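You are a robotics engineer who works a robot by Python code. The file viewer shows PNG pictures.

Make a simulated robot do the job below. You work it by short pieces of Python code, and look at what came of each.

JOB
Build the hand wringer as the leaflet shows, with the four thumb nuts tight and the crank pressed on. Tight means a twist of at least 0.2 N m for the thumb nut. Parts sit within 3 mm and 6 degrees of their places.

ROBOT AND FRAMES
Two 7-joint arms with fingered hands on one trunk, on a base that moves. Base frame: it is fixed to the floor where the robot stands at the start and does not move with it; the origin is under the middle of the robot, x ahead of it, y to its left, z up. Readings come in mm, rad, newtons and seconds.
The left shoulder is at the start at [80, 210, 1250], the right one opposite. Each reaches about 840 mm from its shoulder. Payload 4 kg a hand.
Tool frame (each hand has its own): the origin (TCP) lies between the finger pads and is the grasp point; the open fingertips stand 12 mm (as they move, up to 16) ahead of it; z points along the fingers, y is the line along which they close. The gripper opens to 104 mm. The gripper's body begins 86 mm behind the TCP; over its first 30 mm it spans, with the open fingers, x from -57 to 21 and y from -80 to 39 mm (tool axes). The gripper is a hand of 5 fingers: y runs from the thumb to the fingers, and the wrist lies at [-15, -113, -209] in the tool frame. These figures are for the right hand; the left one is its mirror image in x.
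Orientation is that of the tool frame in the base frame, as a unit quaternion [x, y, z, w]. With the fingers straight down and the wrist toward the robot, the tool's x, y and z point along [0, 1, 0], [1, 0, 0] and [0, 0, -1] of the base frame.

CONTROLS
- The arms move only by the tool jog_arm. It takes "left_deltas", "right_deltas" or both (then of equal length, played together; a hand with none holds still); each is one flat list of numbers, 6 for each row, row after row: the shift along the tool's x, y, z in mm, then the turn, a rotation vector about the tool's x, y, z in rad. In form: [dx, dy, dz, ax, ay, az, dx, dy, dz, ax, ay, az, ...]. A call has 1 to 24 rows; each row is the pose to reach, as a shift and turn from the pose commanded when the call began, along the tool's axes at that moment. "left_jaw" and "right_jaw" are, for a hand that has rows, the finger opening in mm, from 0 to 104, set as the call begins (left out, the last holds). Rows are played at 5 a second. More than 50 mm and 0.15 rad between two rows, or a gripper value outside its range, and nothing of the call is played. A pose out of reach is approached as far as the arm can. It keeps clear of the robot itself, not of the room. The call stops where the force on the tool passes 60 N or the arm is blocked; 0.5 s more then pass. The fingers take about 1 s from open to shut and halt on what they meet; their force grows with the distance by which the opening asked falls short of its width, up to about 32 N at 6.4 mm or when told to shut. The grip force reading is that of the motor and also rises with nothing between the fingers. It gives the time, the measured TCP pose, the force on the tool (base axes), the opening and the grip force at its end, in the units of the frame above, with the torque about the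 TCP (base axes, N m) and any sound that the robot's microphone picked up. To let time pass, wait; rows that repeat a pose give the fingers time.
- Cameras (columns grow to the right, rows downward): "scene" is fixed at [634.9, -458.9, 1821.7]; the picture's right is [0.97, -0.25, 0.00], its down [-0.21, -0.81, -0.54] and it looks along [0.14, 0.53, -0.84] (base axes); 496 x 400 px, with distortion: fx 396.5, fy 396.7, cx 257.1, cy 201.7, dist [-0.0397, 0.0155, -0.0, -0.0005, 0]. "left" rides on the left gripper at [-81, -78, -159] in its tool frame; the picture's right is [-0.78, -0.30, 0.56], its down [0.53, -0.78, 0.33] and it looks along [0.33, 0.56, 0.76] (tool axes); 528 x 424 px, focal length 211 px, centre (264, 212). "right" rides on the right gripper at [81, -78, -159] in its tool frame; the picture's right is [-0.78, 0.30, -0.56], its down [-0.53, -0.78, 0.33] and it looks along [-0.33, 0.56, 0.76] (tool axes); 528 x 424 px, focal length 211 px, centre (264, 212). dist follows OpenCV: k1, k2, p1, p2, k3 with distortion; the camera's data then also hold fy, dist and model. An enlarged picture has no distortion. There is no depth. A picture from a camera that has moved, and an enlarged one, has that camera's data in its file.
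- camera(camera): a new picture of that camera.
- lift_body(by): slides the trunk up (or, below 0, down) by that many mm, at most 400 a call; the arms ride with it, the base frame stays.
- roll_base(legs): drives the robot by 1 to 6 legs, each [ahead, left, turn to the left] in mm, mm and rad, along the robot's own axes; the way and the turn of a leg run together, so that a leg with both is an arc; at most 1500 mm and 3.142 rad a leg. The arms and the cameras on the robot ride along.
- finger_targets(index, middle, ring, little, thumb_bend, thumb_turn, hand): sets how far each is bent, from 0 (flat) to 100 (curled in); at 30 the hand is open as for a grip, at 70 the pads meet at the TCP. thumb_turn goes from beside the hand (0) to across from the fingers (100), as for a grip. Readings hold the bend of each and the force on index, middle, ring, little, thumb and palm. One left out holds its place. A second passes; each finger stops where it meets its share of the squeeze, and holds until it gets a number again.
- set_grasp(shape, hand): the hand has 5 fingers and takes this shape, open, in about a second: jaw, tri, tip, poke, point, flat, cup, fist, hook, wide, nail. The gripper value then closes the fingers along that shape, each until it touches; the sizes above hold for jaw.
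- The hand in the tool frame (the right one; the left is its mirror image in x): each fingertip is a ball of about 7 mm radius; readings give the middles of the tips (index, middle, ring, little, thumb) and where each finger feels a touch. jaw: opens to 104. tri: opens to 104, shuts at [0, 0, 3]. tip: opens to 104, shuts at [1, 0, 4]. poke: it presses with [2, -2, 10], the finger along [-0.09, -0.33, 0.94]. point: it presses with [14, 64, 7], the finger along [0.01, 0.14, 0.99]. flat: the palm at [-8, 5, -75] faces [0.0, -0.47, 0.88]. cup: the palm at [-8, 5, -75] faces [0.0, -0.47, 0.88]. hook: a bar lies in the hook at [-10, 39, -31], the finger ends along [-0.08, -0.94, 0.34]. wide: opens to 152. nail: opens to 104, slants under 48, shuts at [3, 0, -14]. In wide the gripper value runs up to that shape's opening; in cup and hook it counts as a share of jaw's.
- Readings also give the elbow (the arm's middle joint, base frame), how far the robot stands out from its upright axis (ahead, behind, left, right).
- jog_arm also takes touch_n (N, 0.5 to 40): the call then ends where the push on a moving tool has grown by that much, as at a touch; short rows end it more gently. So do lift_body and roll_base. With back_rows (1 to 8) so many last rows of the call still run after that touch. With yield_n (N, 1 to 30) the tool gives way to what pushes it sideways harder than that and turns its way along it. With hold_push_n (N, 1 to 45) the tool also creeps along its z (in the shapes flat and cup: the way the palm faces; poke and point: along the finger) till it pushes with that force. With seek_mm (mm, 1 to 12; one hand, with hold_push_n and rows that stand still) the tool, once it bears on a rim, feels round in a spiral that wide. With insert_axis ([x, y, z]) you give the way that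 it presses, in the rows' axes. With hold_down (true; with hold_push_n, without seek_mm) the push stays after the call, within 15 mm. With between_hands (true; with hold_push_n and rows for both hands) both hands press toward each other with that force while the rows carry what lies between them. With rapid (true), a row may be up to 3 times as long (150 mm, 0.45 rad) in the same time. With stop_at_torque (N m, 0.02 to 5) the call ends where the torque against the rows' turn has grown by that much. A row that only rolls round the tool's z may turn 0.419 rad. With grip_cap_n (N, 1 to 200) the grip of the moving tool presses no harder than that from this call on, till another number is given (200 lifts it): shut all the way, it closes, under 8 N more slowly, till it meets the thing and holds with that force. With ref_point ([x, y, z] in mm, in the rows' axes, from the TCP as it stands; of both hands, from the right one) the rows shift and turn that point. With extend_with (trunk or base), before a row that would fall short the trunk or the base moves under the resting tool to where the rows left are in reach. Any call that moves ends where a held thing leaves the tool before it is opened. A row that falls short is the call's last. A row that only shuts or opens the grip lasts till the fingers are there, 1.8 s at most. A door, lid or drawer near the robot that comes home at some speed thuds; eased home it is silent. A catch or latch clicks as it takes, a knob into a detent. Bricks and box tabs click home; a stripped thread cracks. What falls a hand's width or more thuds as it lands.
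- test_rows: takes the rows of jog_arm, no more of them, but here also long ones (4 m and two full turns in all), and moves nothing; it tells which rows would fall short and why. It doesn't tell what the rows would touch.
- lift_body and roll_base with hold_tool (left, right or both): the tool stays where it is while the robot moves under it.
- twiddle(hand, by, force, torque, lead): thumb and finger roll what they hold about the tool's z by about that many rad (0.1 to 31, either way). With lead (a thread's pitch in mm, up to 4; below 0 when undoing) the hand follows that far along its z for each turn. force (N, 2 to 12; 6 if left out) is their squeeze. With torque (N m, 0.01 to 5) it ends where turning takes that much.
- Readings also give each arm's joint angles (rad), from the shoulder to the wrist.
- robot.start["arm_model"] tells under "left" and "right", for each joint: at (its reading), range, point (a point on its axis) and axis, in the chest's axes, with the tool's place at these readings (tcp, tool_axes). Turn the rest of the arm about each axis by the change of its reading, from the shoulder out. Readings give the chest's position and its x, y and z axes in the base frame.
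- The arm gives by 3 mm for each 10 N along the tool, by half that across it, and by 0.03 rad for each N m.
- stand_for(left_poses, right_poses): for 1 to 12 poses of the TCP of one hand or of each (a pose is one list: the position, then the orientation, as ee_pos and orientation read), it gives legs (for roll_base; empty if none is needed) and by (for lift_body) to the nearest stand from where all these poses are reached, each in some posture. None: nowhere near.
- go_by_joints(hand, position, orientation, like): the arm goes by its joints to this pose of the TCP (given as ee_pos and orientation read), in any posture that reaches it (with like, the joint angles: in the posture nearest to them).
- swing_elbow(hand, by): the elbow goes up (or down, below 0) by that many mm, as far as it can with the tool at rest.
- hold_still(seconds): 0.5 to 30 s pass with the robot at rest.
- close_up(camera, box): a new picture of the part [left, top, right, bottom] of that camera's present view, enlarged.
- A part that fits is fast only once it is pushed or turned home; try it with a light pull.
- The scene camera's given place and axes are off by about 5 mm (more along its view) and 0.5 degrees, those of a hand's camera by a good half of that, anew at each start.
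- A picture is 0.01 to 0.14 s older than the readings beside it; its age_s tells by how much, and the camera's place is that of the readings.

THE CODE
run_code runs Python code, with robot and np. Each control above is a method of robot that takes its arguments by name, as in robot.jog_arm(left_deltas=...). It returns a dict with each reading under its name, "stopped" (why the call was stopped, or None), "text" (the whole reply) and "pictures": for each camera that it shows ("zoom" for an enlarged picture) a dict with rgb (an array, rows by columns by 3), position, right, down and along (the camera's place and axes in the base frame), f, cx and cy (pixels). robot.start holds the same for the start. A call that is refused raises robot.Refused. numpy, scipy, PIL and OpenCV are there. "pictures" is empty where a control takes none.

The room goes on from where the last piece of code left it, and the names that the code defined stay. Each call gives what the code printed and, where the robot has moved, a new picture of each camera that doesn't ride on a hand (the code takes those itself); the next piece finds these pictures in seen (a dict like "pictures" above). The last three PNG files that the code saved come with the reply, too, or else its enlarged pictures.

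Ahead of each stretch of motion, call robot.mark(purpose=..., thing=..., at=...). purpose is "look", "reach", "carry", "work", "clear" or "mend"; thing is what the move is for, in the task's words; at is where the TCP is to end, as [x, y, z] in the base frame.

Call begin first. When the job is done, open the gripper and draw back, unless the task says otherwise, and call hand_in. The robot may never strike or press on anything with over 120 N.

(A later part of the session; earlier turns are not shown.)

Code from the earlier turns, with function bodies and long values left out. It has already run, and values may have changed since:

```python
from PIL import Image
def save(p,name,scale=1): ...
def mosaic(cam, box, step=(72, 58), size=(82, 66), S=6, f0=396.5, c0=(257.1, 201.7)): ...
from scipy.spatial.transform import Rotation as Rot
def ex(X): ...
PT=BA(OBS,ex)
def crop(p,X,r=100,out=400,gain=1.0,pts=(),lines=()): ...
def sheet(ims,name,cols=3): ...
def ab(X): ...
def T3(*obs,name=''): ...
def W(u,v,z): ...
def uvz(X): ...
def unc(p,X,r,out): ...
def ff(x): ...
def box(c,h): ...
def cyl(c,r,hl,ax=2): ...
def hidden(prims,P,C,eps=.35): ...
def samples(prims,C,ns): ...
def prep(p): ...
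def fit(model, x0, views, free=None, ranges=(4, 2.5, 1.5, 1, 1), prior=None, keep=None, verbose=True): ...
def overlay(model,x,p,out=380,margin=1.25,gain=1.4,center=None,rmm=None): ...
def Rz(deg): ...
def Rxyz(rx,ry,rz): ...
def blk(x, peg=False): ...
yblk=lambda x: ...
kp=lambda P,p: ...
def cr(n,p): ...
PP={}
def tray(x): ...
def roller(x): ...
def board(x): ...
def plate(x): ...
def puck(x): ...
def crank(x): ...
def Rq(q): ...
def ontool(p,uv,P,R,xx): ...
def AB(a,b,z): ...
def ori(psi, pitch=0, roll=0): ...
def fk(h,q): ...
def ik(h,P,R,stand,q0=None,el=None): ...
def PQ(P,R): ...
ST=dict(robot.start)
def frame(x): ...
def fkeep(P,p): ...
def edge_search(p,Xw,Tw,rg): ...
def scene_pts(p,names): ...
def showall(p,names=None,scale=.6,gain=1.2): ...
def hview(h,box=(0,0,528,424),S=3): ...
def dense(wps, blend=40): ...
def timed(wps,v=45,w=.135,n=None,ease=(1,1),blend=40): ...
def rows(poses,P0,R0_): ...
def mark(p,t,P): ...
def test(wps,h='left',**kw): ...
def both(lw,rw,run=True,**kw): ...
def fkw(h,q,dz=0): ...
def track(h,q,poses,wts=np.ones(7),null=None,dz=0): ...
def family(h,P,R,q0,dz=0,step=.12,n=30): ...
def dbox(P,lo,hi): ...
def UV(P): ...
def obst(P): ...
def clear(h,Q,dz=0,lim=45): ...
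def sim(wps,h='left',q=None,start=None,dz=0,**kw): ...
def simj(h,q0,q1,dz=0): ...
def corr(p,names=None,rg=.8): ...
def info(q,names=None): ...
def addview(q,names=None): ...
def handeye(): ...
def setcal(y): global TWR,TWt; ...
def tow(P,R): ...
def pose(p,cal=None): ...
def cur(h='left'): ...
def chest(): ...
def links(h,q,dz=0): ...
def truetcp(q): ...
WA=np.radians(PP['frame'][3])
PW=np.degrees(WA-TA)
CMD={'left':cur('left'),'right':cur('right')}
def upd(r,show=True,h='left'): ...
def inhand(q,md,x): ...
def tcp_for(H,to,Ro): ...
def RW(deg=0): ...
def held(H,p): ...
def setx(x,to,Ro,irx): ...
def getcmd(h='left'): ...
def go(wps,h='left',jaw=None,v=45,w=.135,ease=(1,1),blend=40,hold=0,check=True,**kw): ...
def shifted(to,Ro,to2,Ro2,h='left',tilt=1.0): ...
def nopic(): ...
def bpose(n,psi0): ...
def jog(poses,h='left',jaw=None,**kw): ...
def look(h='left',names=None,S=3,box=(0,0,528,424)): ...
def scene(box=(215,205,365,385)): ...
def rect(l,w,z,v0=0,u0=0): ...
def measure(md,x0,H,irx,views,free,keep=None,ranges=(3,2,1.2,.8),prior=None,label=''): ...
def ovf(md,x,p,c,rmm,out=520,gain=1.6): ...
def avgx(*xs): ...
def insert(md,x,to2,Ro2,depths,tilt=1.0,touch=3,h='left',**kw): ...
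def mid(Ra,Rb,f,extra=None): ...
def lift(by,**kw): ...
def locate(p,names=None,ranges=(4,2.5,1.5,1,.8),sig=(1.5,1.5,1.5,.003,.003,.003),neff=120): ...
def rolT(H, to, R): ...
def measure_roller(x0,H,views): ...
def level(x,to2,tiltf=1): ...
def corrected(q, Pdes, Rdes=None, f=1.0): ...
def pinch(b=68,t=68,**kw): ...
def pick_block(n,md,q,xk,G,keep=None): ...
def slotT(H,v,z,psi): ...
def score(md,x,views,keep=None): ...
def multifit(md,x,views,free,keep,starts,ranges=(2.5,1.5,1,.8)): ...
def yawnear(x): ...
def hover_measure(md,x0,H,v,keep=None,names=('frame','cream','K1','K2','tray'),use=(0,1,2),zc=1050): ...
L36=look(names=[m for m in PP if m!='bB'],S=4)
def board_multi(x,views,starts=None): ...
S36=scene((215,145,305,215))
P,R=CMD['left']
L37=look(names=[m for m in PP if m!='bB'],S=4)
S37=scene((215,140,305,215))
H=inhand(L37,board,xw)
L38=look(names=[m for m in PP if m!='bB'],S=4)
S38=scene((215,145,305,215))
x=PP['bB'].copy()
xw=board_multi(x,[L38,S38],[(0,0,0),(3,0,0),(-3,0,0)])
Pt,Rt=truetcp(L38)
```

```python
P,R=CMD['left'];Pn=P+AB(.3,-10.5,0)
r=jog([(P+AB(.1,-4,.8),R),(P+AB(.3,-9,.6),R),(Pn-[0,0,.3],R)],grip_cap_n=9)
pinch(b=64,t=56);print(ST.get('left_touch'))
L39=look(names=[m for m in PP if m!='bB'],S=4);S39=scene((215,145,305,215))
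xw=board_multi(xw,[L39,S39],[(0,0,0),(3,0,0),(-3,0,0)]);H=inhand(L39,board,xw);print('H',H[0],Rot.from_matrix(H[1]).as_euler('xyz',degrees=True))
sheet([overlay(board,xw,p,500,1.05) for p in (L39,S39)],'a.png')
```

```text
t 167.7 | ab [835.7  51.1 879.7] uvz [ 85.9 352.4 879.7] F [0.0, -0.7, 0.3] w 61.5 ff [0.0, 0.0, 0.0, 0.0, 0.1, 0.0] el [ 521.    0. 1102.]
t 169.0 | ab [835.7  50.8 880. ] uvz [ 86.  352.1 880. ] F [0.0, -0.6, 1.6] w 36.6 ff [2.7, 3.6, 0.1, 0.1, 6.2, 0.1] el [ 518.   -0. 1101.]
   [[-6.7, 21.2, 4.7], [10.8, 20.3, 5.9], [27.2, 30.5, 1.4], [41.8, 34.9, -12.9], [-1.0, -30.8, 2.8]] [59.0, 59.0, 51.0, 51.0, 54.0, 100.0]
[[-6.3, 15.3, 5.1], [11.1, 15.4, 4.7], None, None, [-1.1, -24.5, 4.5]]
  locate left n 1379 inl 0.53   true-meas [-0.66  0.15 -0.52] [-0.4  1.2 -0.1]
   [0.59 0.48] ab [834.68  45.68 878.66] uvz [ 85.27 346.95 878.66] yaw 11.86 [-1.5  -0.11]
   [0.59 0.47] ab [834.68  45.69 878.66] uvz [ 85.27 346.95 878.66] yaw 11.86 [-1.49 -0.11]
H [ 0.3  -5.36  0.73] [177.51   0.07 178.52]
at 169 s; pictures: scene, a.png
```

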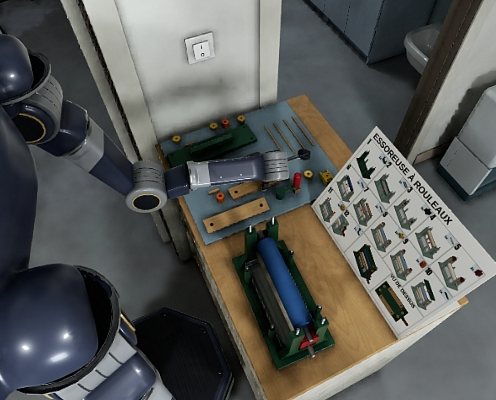

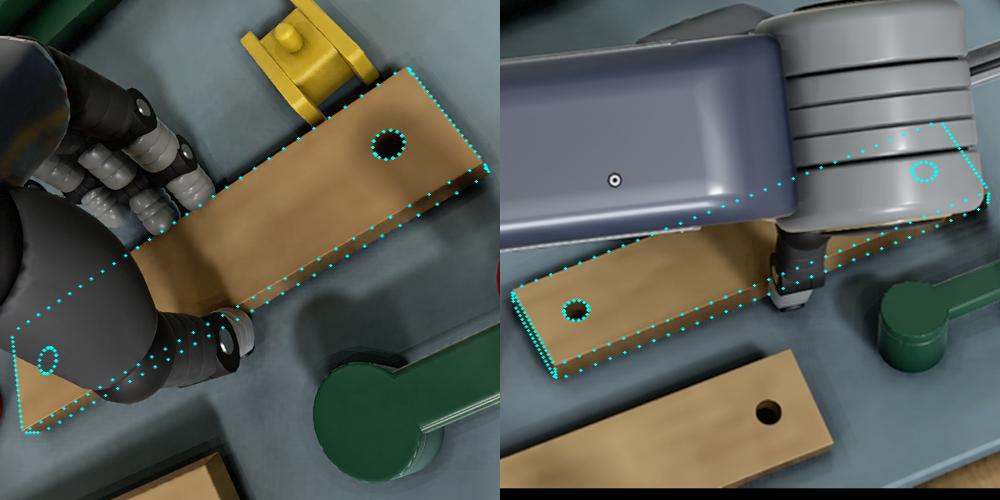

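```python
def Ru(deg): return Rot.from_rotvec(RW()[:,1]*np.radians(deg)).as_matrix()   # about v; positive lowers the +u side
P,R=CMD['left'];xw0=PP.pop('bB')
RoB=Ru(10)@RW(-90);T=tcp_for(H,W(62,0,976)+RoB@[0,0,9.7],RoB);print(uvz(T[0]),ab(T[1][:,2]*100))
mark('carry','wooden board',T[0]-[0,0,26])
wp=[(P+[0,0,70],R,40),(AB(830,-10,1020),ori(30),60),(AB(815,-170,1040),ori(0,-5),60),(T[0]+RW()@[6,0,45],T[1],25),(T[0]+[0,0,18],T[1],8),T]
r=go(wp,v=40,w=.125);print(ST['left_fingertips'])
NM=['frame','tray','K1','K2','R1','R2','cream','blue']
def board_look(xw,H):
    L=look(names=NM,S=4);Rr=look('right',NM,6,(0,0,264,212));Sx=scene()
    x=setx(xw,*held(H,L),(7,8));print(' predicted',uvz(x[:3]),x[3]-np.degrees(WA),x[7:9])
    x=board_multi(x,[L,Sx],[(0,0,0),(2,0,0),(-2,0,0),(0,2,0),(0,-2,0)]);_,Ro,to=board(x)
    print(' holes (bottom)',[uvz(to+Ro@[s*75,0,-9.7]) for s in(1,-1)])
    return x,[L,Rr,Sx]
xw,VS=board_look(xw,H)
sheet([overlay(board,xw,VS[0],600,1.05),crop(VS[1],W(30,0,995),200,600,1.4),overlay(board,xw,VS[2],600,1.05)],'a.png')
```

```text
[ 69.09  -0.44 985.58] [-13.03   0.94 -99.14]
  left clear: {} mg 0.21(j6,row 2) end 0.56 el [ 535.  -53. 1116.]
t 173.5 | ab [ 796.1 -298.7  985.6] uvz [ 68.4   0.8 985.6] F [-0.2, 0.2, -0.8] w 35.9 ff [3.6, 3.8, 0.0, 0.0, 7.1, 0.1] el [ 531.  -52. 1118.]
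   meas-cmd [-0.86  1.09 -0.02] mrad [ 4.1 -1.5 -0.9]
[[-5.2, 22.6, 5.8], [10.9, 21.5, 6.0], [27.2, 30.5, 1.4], [41.8, 34.9, -12.9], [-1.9, -28.8, 2.3]]
  locate left n 1328 inl 0.47   true-meas [-0.61 -0.2   0.64] [ 0.6 -1.2 -1.1]
  locate right n 1462 inl 0.42   true-meas [ 0.95 -0.98 -0.32] [-0.4 -3.  -0.4]
 predicted [ 62.36   1.09 986.16] -90.11332664615415 [-9.81  0.24]
   [0.58 0.42] ab [ 793.28 -296.76  983.74] uvz [ 65.5    2.58 983.74] yaw -80.62 [-12.37  -0.19]
   [0.58 0.42] ab [ 793.28 -296.76  983.74] uvz [ 65.5    2.58 983.74] yaw -80.62 [-12.37  -0.19]
 holes (bottom) [array([ 65.37, -72.48, 974.52]), array([ 61.47,  77.47, 974.02])]
at 174 s; pictures: scene, a.png
```

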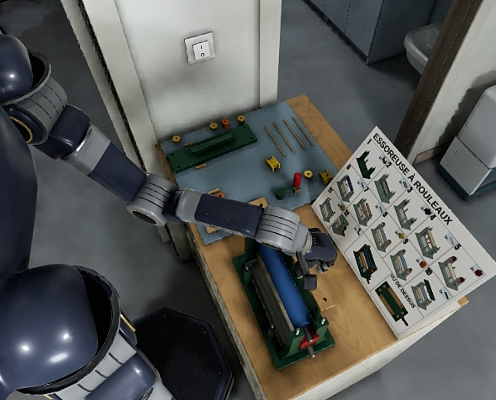

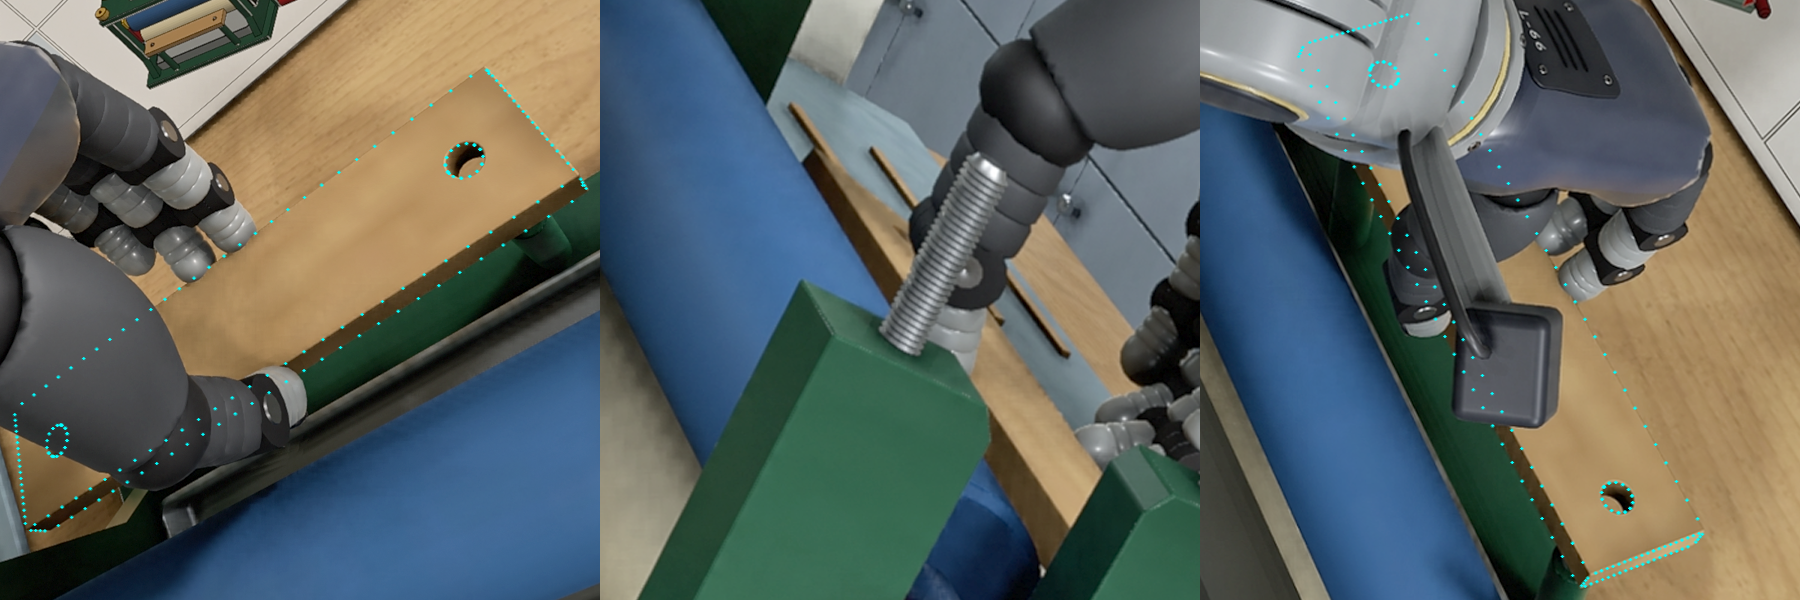

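```python
def board_to(x,u,z,v=0,tilt=None):
    _,Ro,to=board(x);c=to+Ro@[0,0,-9.7]
    ax=Ro[:,0]*np.sign(Ro[:,0]@RW()[:,1]);D=Rot.from_rotvec(np.cross(ax,RW()[:,1])).as_matrix()
    if tilt is not None:
        n=RW().T@D@Ro[:,2];D=Ru(tilt-np.degrees(np.arctan2(n[0],n[2])))@D
    P,R=CMD['left'];return W(u,v,z)+D@(P-c),D@R
print([uvz(PT[n])[:2] for n in('pBL','pBR','pFL','pFR')])
H=inhand(VS[0],board,xw)
A=board_to(xw,57.8,971)
r=jog([(CMD['left'][0]*.4+A[0]*.6,mid(CMD['left'][1],A[1],.6)),A,(A[0]-[0,0,4],A[1]),(A[0]-[0,0,7.5],A[1]),(A[0]-[0,0,9],A[1])]);print(ST['left_fingertips'])
xw,VS=board_look(xw,H)
def pins(p,su,out=300,rmm=16): 
    return [crop(p,W(su*58,s*75,962),rmm*p['f']/np.linalg.norm(pose(p)[0]-W(su*58,s*75,962)),out,1.4) for s in(1,-1)]
sheet([overlay(board,xw,VS[0],600,1.05),overlay(board,xw,VS[2],600,1.05)],'a.png')
```

```text
[array([58.24, 74.82]), array([ 57.82, -74.65]), array([-57.75,  74.3 ]), array([-57.89, -74.67])]
t 174.9 | ab [ 791.  -302.   973.8] uvz [ 63.6  -2.8 973.8] F [-0.5, -0.3, -1.2] w 35.9 ff [3.5, 3.8, 0.1, 0.0, 7.1, 0.0] el [ 524.  -51. 1114.]
[[-5.2, 22.6, 5.8], [10.9, 21.5, 6.0], [27.2, 30.5, 1.4], [41.8, 34.9, -12.9], [-1.9, -28.8, 2.3]]
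  locate left n 1170 inl 0.45   true-meas [0.01 0.28 0.72] [ 0.7  0.5 -1.4]
  locate right n 1476 inl 0.42   true-meas [ 1.04 -1.07 -0.3 ] [-0.4 -2.7 -0.3]
 predicted [ 61.38  -0.52 972.02] -89.91072089733882 [-12.62  -0.08]
   [0.61 0.45] ab [ 787.84 -299.64  971.27] uvz [ 60.25  -0.64 971.27] yaw -81.85 [-12.34  -0.05]
   [0.61 0.45] ab [ 787.84 -299.64  971.27] uvz [ 60.25  -0.64 971.27] yaw -81.85 [-12.34  -0.05]
 holes (bottom) [array([ 58.52, -75.66, 961.86]), array([ 57.83,  74.34, 961.72])]
at 175 s; pictures: scene, a.png
```

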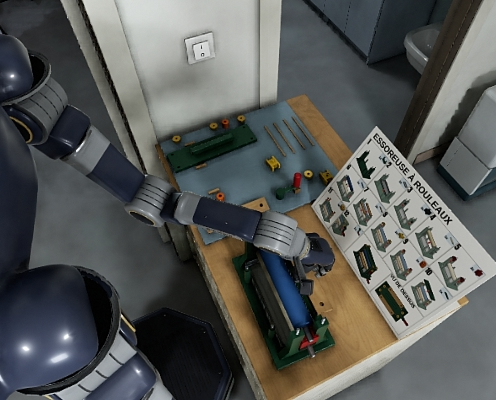

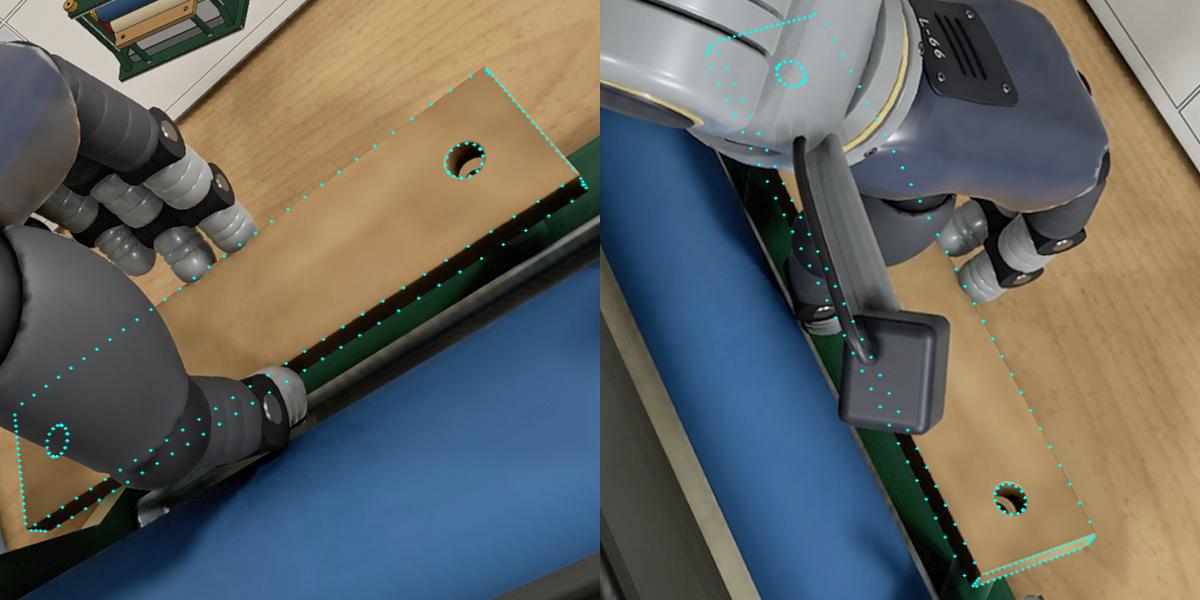

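```python
H=inhand(VS[0],board,xw)
A=board_to(xw,57.6,960.5)
r=jog([(A[0]-[0,0,d]+RW()[:,0]*(-.06*d),A[1]) for d in (0,1.5,3,4.5,6,7.5,9)],touch_n=3);print(ST['left_fingertips'])
xw,VS=board_look(xw,H)
sheet([overlay(board,xw,VS[0],600,1.05),overlay(board,xw,VS[2],600,1.05)],'a.png')
```

```text
t 177.0 | ab [ 790.3 -302.1  965. ] uvz [ 62.8  -3.  965. ] F [2.6, 0.9, 0.0] w 35.9 ff [3.6, 3.8, 0.0, 0.0, 9.8, 0.1] el [ 520.  -48. 1113.]
  > stopped in row 7 (left hand): the force on the tool changed by as much as was asked; the commanded pose now lies on the row's line, as far along as the tool got
[[-5.2, 22.6, 5.8], [10.9, 21.5, 6.0], [27.2, 30.5, 1.4], [41.8, 34.9, -12.9], [-2.3, -28.8, 4.4]]
  locate left n 1047 inl 0.43   true-meas [ 1.43 -0.05 -0.43] [-0.7  4.6 -2.1]
  locate right n 1477 inl 0.42   true-meas [ 1.04 -1.4   0.  ] [-1.  -1.7 -1.2]
 predicted [ 60.86  -1.33 961.35] -90.18178968591124 [-12.92  -0.09]
   [0.6 0.4] ab [ 788.08 -299.41  961.7 ] uvz [ 60.48  -0.4  961.7 ] yaw -82.46 [-13.11   0.63]
   [0.6 0.4] ab [ 788.08 -299.41  961.7 ] uvz [ 60.48  -0.4  961.7 ] yaw -82.46 [-13.11   0.63]
 holes (bottom) [array([ 57.82, -75.28, 951.44]), array([ 58.74,  74.71, 953.08])]
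at 177 s; pictures: scene, a.png
```

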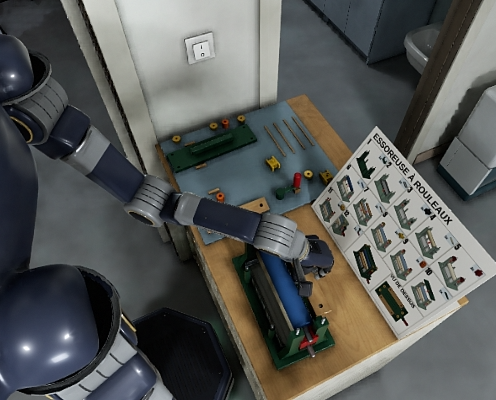

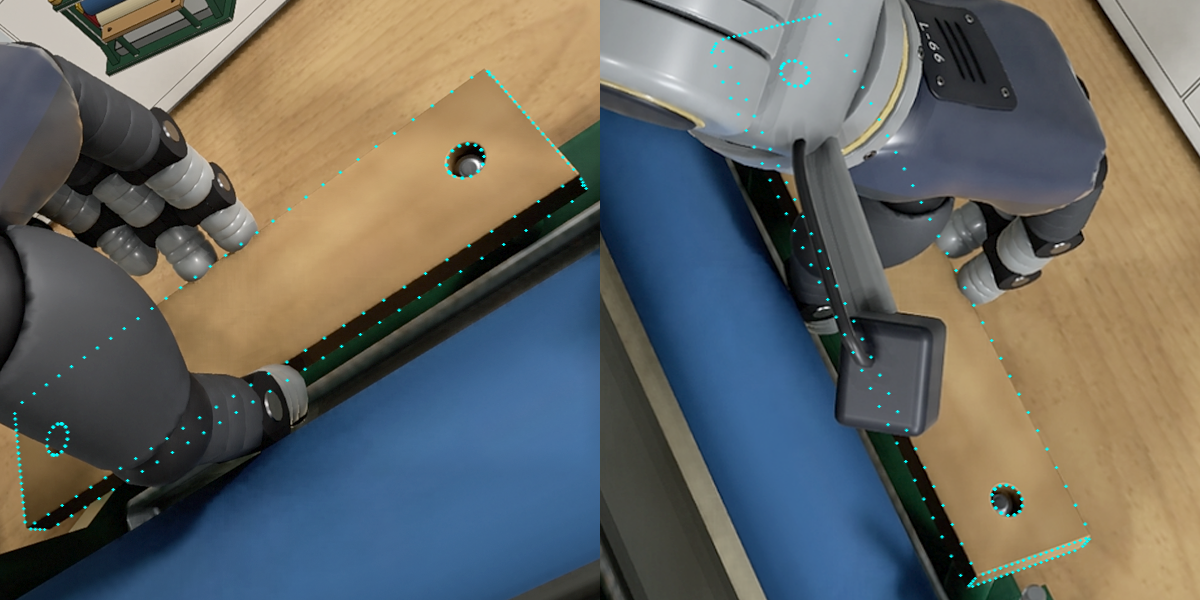

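```python
print(ST['left_bend'])
P,R=CMD['left'];mark('clear','wooden board',P+[0,0,70])
r=upd(robot.finger_targets(index=50,middle=50,ring=45,little=45,thumb_bend=53,hand='left'));print(ST['left_fingertips'])
U_=RW()[:,0]
r=jog([(P+[0,0,z]+U_*u,R) for u,z in ((.3,3),(1,8),(3,16),(7,30),(11,50),(14,66),(15,72))])
L40=look(names=NM,S=4);S40=scene()
x=xw.copy();x[:3]=W(58,0,956);x[3]=np.degrees(WA)-90;x[7:9]=0
xw=board_multi(x,[L40,S40],[(0,0,0),(0,0,-8),(0,2,-8),(0,2,0)])
sheet([overlay(board,xw,L40,600,1.05),overlay(board,xw,S40,600,1.05)],'a.png')
```

```text
[57.0, 58.0, 52.0, 51.0, 56.0, 100.0]
t 178.1 | ab [ 791.4 -303.2  965.7] uvz [ 64.   -3.9 965.7] F [6.0, 0.1, 0.2] w 47.0 ff [0.0, 0.0, 0.0, 0.0, 7.4, 0.1] el [ 523.  -53. 1113.]
[[-5.9, 29.7, 6.0], [11.3, 31.0, 5.6], [27.4, 40.4, 0.7], [40.1, 33.8, -12.1], [-1.2, -31.4, 2.7]]
t 180.0 | ab [ 806.8 -303.4 1035.4] uvz [  79.4   -3.2 1035.4] F [0.6, 0.2, 1.1] w 56.5 ff [0.0, 0.0, 0.1, 0.1, 0.0, 0.0] el [ 546.  -66. 1133.]
  locate left n 1444 inl 0.40   true-meas [-0.41  1.42  0.38] [ 0.2 -1.3 -0.7]
   [0.5  0.72] ab [ 785.43 -298.91  955.46] uvz [ 57.8   -0.06 955.46] yaw -82.17 [-1.63 -0.43]
   [0.5  0.73] ab [ 785.43 -298.91  955.47] uvz [ 57.8   -0.06 955.47] yaw -82.17 [-1.63 -0.44]
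at 180 s; pictures: scene, a.png
```

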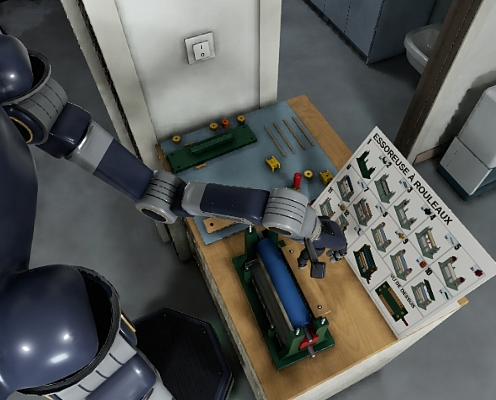

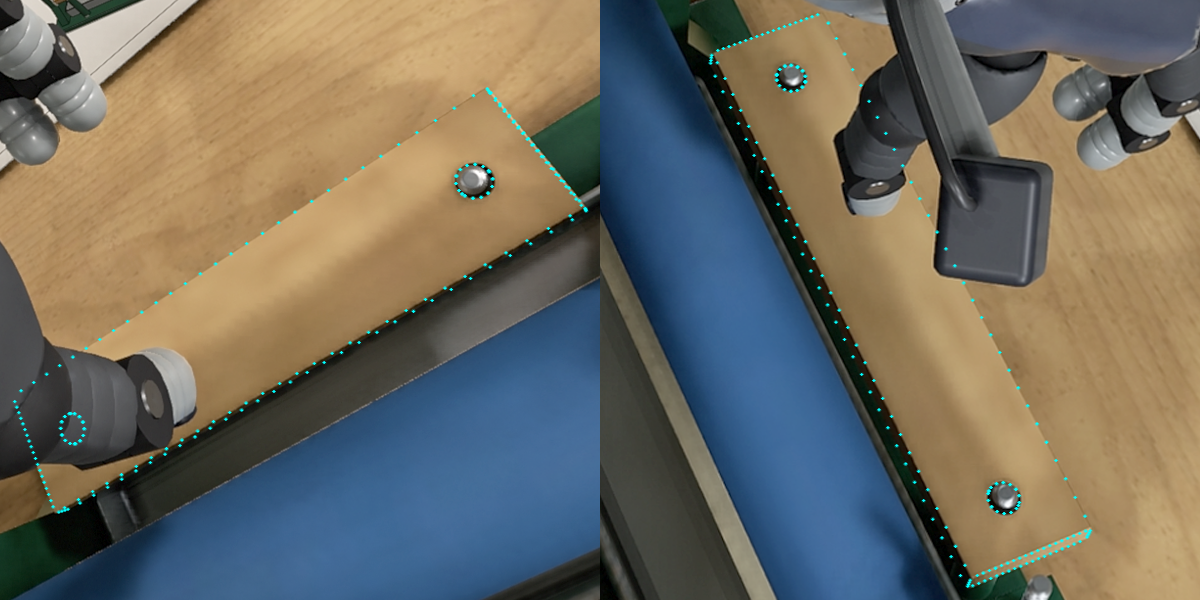

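```python
PP['bB']=xw
R40=look('right',NM,6,(0,0,264,212));xb=fit(roller,PP['blue'],[R40,S40],free=[0,1,2,3,9],ranges=(2,1.5,1));print(uvz(xb[:3]));PP['blue']=xb
xA=PP['bA'];_,Ro,to=board(xA);print('A edges',[ab(to+Ro@[0,s*20,z]) for s in(1,-1) for z in(0,-9.7)])
Ra=ori(-91.1,-1);TH=np.array([2.5,-41,3.2])
Pth=AB(731,1.5,884);G=(Pth-Ra@TH,Ra);print(ab(G[0]))
P,R=CMD['left']
wp=[(P+AB(10,20,50),R,30),(AB(775,-120,1090),ori(-45),60),(G[0]+AB(5,0,110),ori(-85,-1),40),(G[0]+[0,0,52],Ra,12),(G[0]+[0,0,30],Ra)]
Q=sim(wp);Qg=sim([G,(G[0]+AB(0,-25,-8),Ra)],q=Q[-1])
Rf=ori(PW-180,-9);Tf=(W(-70,0,986),Rf)
Q2=sim([(G[0]+AB(0,-25,80),Ra,40),(AB(660,-70,1040),ori(-135,-4),60),(AB(640,-190,1045),ori(-175,-8),50),(Tf[0]+RW()@[-6,0,45],Rf,25),Tf,(Tf[0]+RW()@[6,0,-22],Rf)],q=Qg[-1]);print(Q2[::3])
nopic()
```

```text
locate right n 1477 inl 0.38   true-meas [ 0.98 -1.69 -0.34] [-0.7 -3.6 -0.1]
fit [771.17, -145.19, 985.5, 97.99, 214.23, 21.92, 34.63, 33.31, 5.92, 0.09] med 0.10
[ -0.95  -0.88 985.5 ]
A edges [array([729.22, -10.71, 890.12]), array([729.22,  -7.77, 880.87]), array([728.43, -48.83, 878.  ]), array([728.43, -45.89, 868.76])]
[727.71 -39.49 886.48]
  left clear: {} mg 0.15(j6,row 12) end 0.28 el [ 450.   47. 1072.]
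  left clear: {} mg 0.32(j6,row 0) end 0.42 el [ 445.   43. 1071.]
  left clear: {} mg 0.00(j6,row 4) end 0.28 el [ 634.  -31. 1195.]
[[ 0.16  0.24 -0.15  1.38  0.67 -1.62 -1.57]
 [ 0.15  0.31 -0.17  1.6   0.71 -1.91 -1.48]
 [ 0.58  0.51 -0.86  1.65  1.06 -1.99 -1.48]
 [ 0.5   0.7  -1.09  1.66  1.27 -1.99 -1.54]
 [ 0.19  0.84 -1.12  1.55  1.33 -1.98 -1.67]
 [-0.25  1.02 -1.11  1.15  1.36 -1.87 -1.86]
 [-0.33  0.98 -1.15  0.93  1.3  -1.73 -2.03]]
at 180 s; pictures: x.png
```

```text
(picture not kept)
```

```python
mark('reach','second wooden board',G[0])
r=go(wp,w=.147)
r=upd(robot.finger_targets(index=57,middle=57,ring=48,little=45,thumb_bend=44,hand='left'));print(ST['left_fingertips'],ST['left_bend'])
L41=look(S=4);Pt,Rt=truetcp(L41);print(Pt-CMD['left'][0],'tips',ab(Pt+np.array(ST['left_fingertips'])@Rt.T))
xw=fit(board,PP['bA'],[L41],free=[0,1,3,7],ranges=(2,1.2,1));print(ab(xw[:3]))
sheet([crop(L41,xw[:3],420,700,1.7)],'a.png')
```

```text
left clear: {} mg 0.15(j6,row 11) end 0.28 el [ 450.   47. 1072.]
t 183.4 | ab [727.  -39.3 916.2] uvz [-16.9 255.4 916.2] F [-0.6, -0.6, 0.2] w 56.5 ff [0.1, 0.0, 0.1, 0.0, 0.0, 0.0] el [ 444.   47. 1074.]
   meas-cmd [-0.76  0.08 -0.33] mrad [3.9 2.8 1.9]
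t 184.3 | ab [726.9 -39.3 916.7] uvz [-17.  255.3 916.7] F [-0.3, -0.3, 0.4] w 52.7 ff [0.1, 0.1, 0.0, 0.0, 0.0, 0.1] el [ 444.   47. 1074.]
[[-6.1, 24.6, 3.7], [10.8, 26.4, 3.1], [26.8, 35.8, 1.0], [41.1, 34.7, -12.4], [0.9, -42.3, 2.6]] [56.0, 56.0, 48.0, 50.0, 45.0, 100.0]
  locate left n 1879 inl 0.39   true-meas [ 0.34  0.53 -0.7 ] [-5.2 -0.  -1.1]
[-0.52  0.51 -0.53] tips [[720.74 -63.31 911.86]
 [737.6  -65.43 912.38]
 [753.43 -75.16 914.28]
 [767.78 -74.55 927.65]
 [728.97   3.42 914.06]]
fit [720.2, 115.96, 884.06, 10.4, 185.69, 39.98, 9.75, 17.8, 0.35, 4.7] med 0.08
[728.86 -29.95 884.06]
at 184 s; pictures: scene, a.png
```

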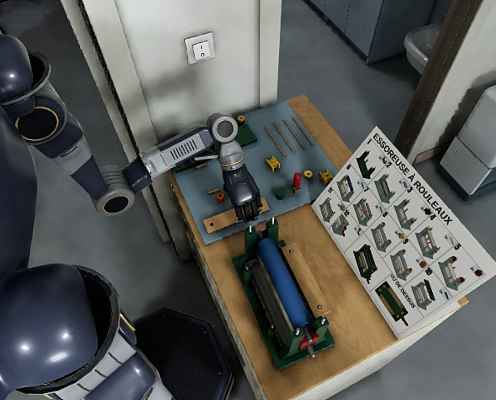

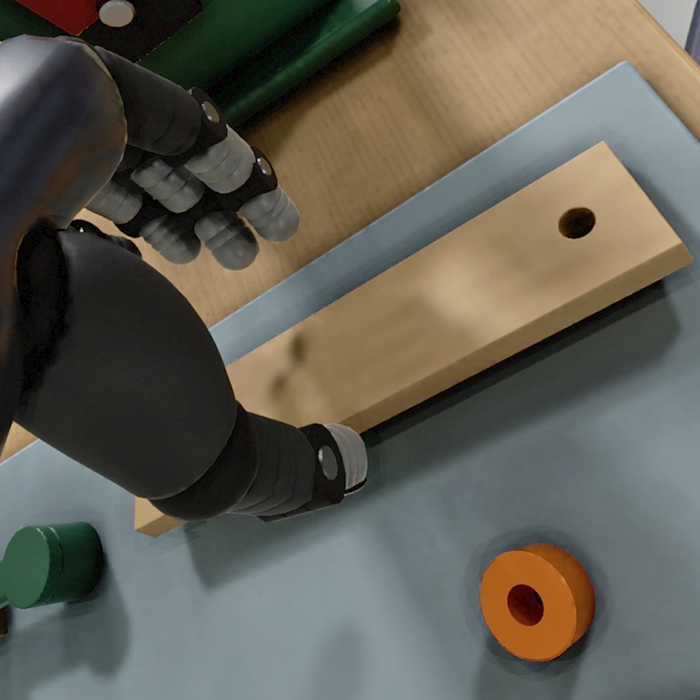

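```python
P,R=CMD['left'];mark('work','second wooden board (slide it flat)',P+AB(1.5,-28,-33))
pts=[(.5,0,-5),(1,-.5,-14),(1.5,-1.5,-23),(1.5,-4,-27.5),(1.5,-8,-28.5),(1.5,-12,-29.5),(1.5,-16,-30.5),(1.5,-20,-31.5),(1.5,-24,-32.5),(1.5,-27,-33.2),(1.5,-28,-33.5)]
r=jog([(P+AB(*p),R) for p in pts])
L42=look(names=[m for m in PP if m!='bA'],S=4);S42=scene((195,175,285,245))
x=xw.copy();x[:3]=AB(729,-51,878);x[7:9]=0
xw=board_multi(x,[L42,S42],[(0,0,0),(3,0,0),(-3,0,0),(0,0,10)])
Pt,Rt=truetcp(L42);print(Pt-CMD['left'][0],'tips',ab(Pt+np.array(ST['left_fingertips'])@Rt.T))
sheet([overlay(board,xw,p,600,1.05) for p in (L42,S42)],'a.png')
```

```text
t 187.0 | ab [729.7 -66.7 882.7] uvz [-12.4 228.2 882.7] F [-1.3, 0.3, -0.3] w 52.1 ff [0.1, 0.0, 0.1, 0.0, 0.7, 0.1] el [ 444.   43. 1076.]
  locate left n 1515 inl 0.39   true-meas [ 0.57  0.21 -0.39] [-5.6  1.1 -1.4]
   [0.62 0.59] ab [729.19 -51.36 877.91] uvz [-13.9  243.46 877.91] yaw 10.07 [ 0.23 -0.07]
   [0.62 0.59] ab [729.19 -51.36 877.92] uvz [-13.9  243.46 877.92] yaw 10.08 [ 0.24 -0.07]
[ 0.93  1.07 -0.66] tips [[ 723.76  -91.04  878.25]
 [ 740.63  -93.17  878.75]
 [ 756.46 -102.9   880.62]
 [ 770.83 -102.29  893.98]
 [ 732.02  -24.31  880.42]]
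at 187 s; pictures: scene, a.png
```

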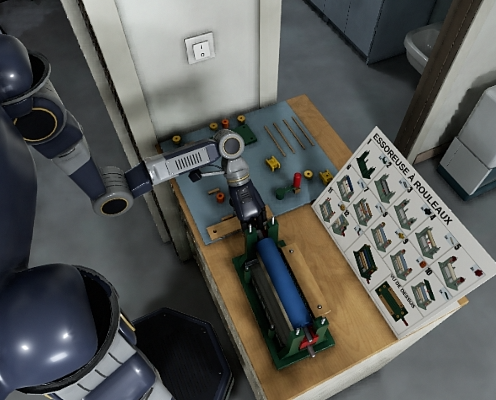

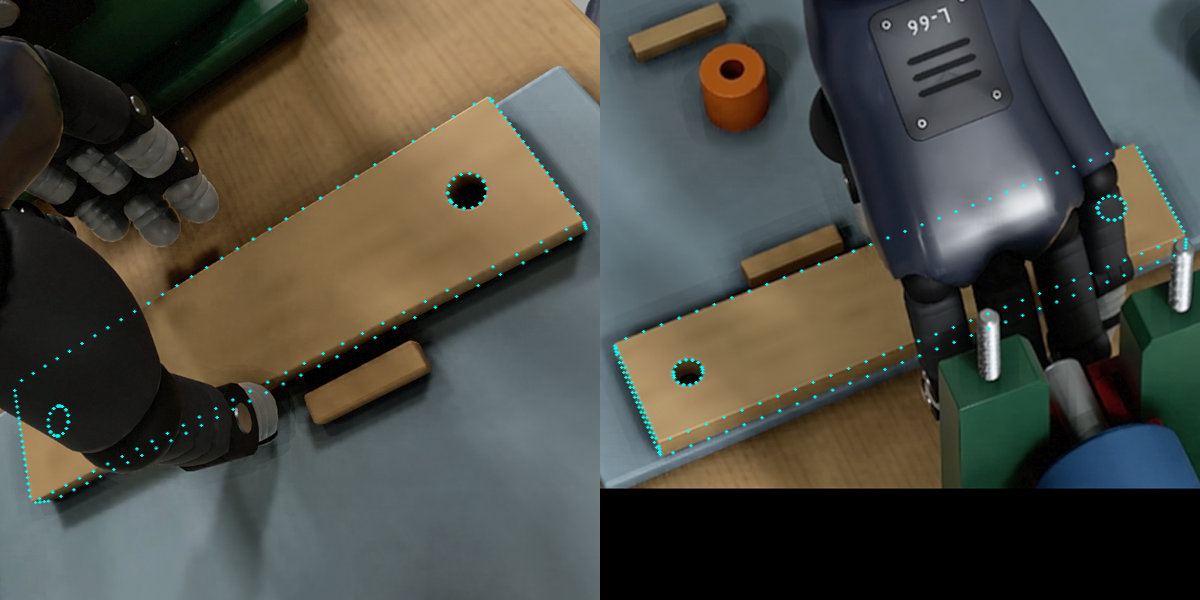

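```python
P,R=CMD['left'];mark('reach','second wooden board',P+AB(0,4.5,-5.2))
r=jog([(P+AB(*p),R) for p in ((-.3,2.5,-1),(-.6,4,-3.5),(-.7,4.5,-5))])
pinch(b=67,t=53);print(ST.get('left_touch'))
L43=look(names=[m for m in PP if m!='bA'],S=4);S43=scene((195,175,285,245))
xw=board_multi(xw,[L43,S43],[(0,0,0),(3,0,0),(-3,0,0)]);H=inhand(L43,board,xw);print('H',H[0],Rot.from_matrix(H[1]).as_euler('xyz',degrees=True))
sheet([overlay(board,xw,p,500,1.05) for p in (L43,S43)],'a.png')
```

```text
t 187.8 | ab [729.2 -62.3 877.5] uvz [-13.2 232.5 877.5] F [0.6, 0.1, -0.4] w 52.6 ff [0.1, 0.0, 0.0, 0.0, 0.0, 0.0] el [ 444.   44. 1078.]
t 189.1 | ab [729.5 -62.4 878. ] uvz [-12.9 232.5 878. ] F [0.6, -0.4, 0.4] w 37.0 ff [1.7, 2.1, 0.0, 0.0, 4.0, 0.0] el [ 444.   44. 1078.]
   [[-6.7, 20.5, 5.3], [10.6, 20.7, 6.4], [26.8, 35.8, 1.0], [41.1, 34.7, -12.4], [0.0, -30.6, 2.9]] [58.0, 58.0, 48.0, 50.0, 53.0, 100.0]
[[-6.4, 15.5, 6.5], [10.9, 15.4, 5.6], None, None, [-0.4, -25.2, 3.3]]
  locate left n 1464 inl 0.39   true-meas [ 0.49  0.81 -1.11] [-2.6 -1.8 -1.7]
   [0.39 0.42] ab [728.3  -56.27 878.11] uvz [-14.48 238.5  878.11] yaw 11.69 [ 0.78 -0.12]
   [0.29 0.27] ab [728.3  -53.31 878.73] uvz [-14.67 241.46 878.73] yaw 10.98 [2.8  0.35]
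H [-1.94 -5.4  -1.1 ] [179.69   0.13  -1.28]
at 189 s; pictures: scene, a.png
```

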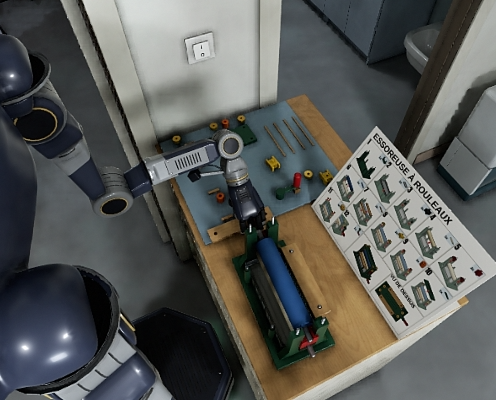

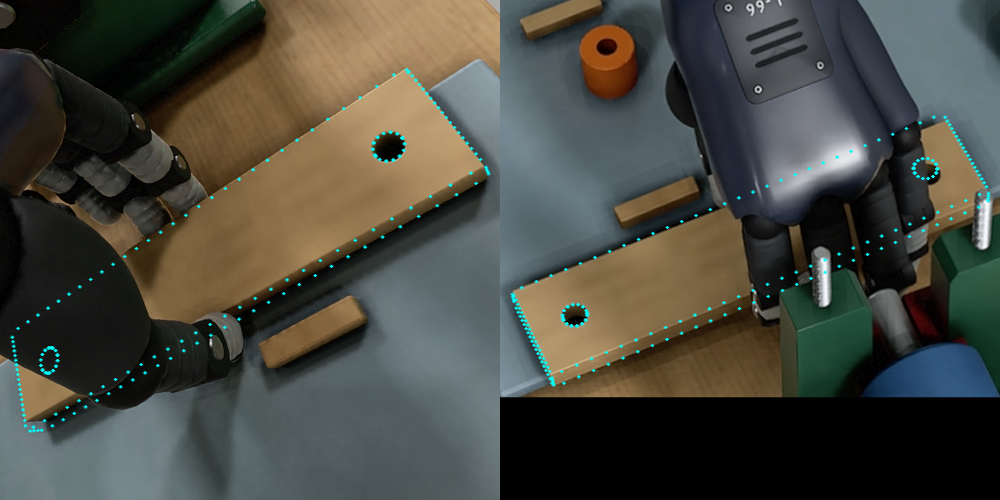

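```python
P,R=CMD['left'];PP.pop('bA')
H=(H[0],Rot.from_euler('xyz',[179.7,0,0.5],degrees=True).as_matrix())
RoF=Ru(-11)@RW(-90);T=tcp_for(H,W(-63,0,977)+RoF@[0,0,9.7],RoF);print(uvz(T[0]),ab(T[1][:,2]*100),ab(T[1][:,1]*100))
mark('carry','second wooden board',T[0]-[0,0,26])
wp=[(P+AB(0,5,75),R,40),(AB(675,-50,1035),ori(-135,-4),60),(AB(630,-170,1048),ori(-178,-8),50),(T[0]+RW()@[-10,0,48],T[1],25),(T[0]+[0,0,18],T[1],8),T]
# the board's own path against the left upright
ps_=timed([CMD['left']]+wp,v=40,w=.125);pts=np.array([[a,b,c] for a in np.linspace(-93,93,13) for b in(-20,20) for c in(0,-10)])
print([int(dbox(UV(p+(H[0]+pts@H[1].T)@r_.T),(-41,117,0),(41,133,1058)).min()) for p,r_ in ps_])
r=go(wp,v=40,w=.125)
if r is not None:
    print(ST['left_fingertips']);NM=['frame','tray','K1','K2','R1','R2','cream','blue','bB']
    xw,VS=board_look(xw,H)
    xw=board_multi(xw,VS,[(0,0,0),(0,0,2),(0,0,-2)])
    sheet([overlay(board,xw,p,560,1.05) for p in VS],'a.png')
```

```text
[-69.91  -1.99 984.39] [ 19.56  -1.23 -98.06] [-97.92   5.3  -19.59]
[84, 85, 88, 82, 72, 61, 51, 39, 24, 7, 0, 0, 3, 19, 29, 32, 27, 18, 24, 24, 24]
  left clear: {} mg 0.01(j6,row 12) end 0.27 el [ 639.  -24. 1200.]
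t 193.1 | ab [ 635.4 -205.1 1041.3] uvz [ -97.9   84.1 1041.3] F [-0.4, 0.1, 0.0] w 38.7 ff [0.0, 0.0, 0.0, 0.0, 0.1, 0.0] el [ 657.   73. 1234.]
  > heard: thud
  > stopped in row 18 (left hand): the held thing left the tool; the commanded pose is now the measured one
   meas-cmd [-0.78  2.45 -0.42] mrad [-6.4  1.  -1.1]
[[-6.4, 20.8, 5.7], [11.1, 17.1, 4.6], [26.8, 35.8, 1.0], [41.1, 34.7, -12.4], [-3.3, -31.3, 3.7]]
  locate left n 1681 inl 0.40   true-meas [ 1.18 -0.52 -0.27] [-3.7  3.1 -2.5]
  locate right n 1496 inl 0.44   true-meas [ 0.9  -1.39  0.65] [ 0.1 -4.4  0.4]
 predicted [ -91.78   85.82 1042.92] -85.97221092181455 [ 8.52 -0.27]
   [0.15 0.15] ab [ 640.52 -206.56 1044.73] uvz [ -92.63   82.98 1044.73] yaw -79.9 [ 0.09 -3.07]
   [0.16 0.13] ab [ 643.52 -206.15 1043.58] uvz [ -89.66   83.58 1043.58] yaw -75.55 [ 3.51 -4.25]
 holes (bottom) [array([ -89.71,    7.63, 1039.05]), array([ -95.48,  157.3 , 1031.03])]
   [0.15 0.04 0.13] ab [ 640.63 -207.75 1044.77] uvz [ -92.45   81.8  1044.77] yaw -79.92 [ 0.29 -2.29]
   [0.15 0.04 0.14] ab [ 640.62 -207.72 1044.74] uvz [ -92.46   81.84 1044.74] yaw -79.92 [ 0.38 -2.35]
at 194 s; pictures: scene, a.png
```

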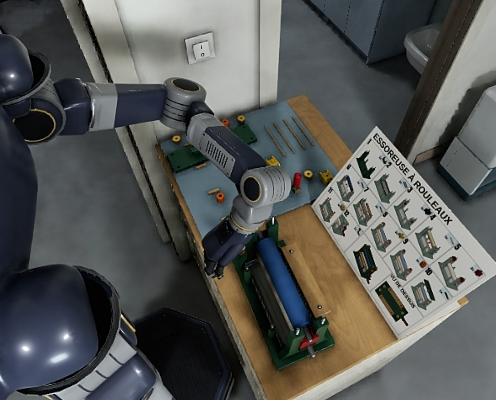

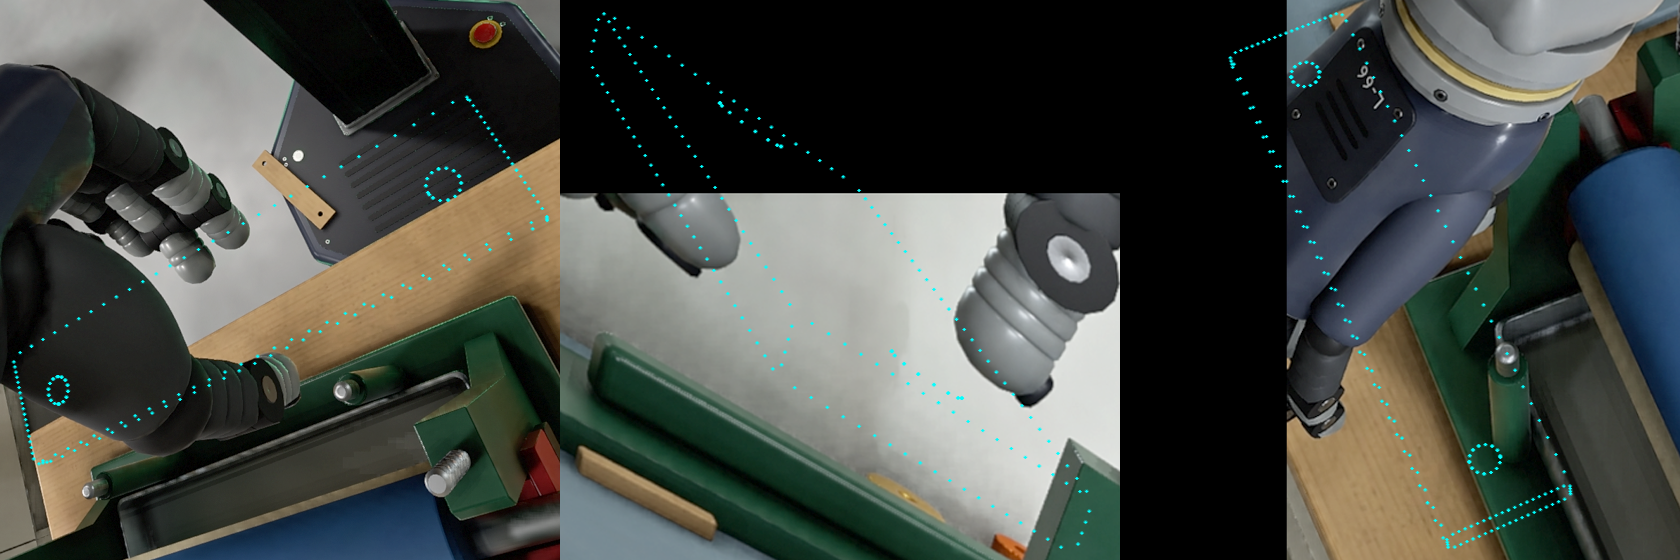

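```python
Lx=hview('left',(200,60,460,300),6);Sx=mosaic('scene',[90,290,270,400]);Sx['cam']='scene'
S44=scene();xf=fit(frame,PP['frame'],[S44,VS[1]],keep=fkeep,free=[0,1,3],ranges=(2,1.2,1));print(xf[:4]-PP['frame'][:4])
Image.fromarray(Lx['rgb']).resize((Lx['rgb'].shape[1]*2//3,Lx['rgb'].shape[0]*2//3)).save('a.png');save(Sx,'b.png')
print(ST['trunk travel left (down, up)'],ST['left_joint angles'],ST['right_joint angles'],ST['stands out'])
```

```text
fit [772.01, -144.08, 864.5, 7.9, 40.83, 13.63, 15.37, 164.58, 51.1, 149.75, 74.05, 6.82, 81.82] med 0.28
[0.02 0.12 0.   0.01]
[-747.0, 93.0] [0.079, 1.105, -1.421, 1.463, 1.569, -1.747, -1.731] [1.246, 0.604, -0.087, 1.047, 1.218, -1.955, -1.653] [454.0, 270.0, 312.0, 685.0]
at 194 s; pictures: a.png, b.png
```

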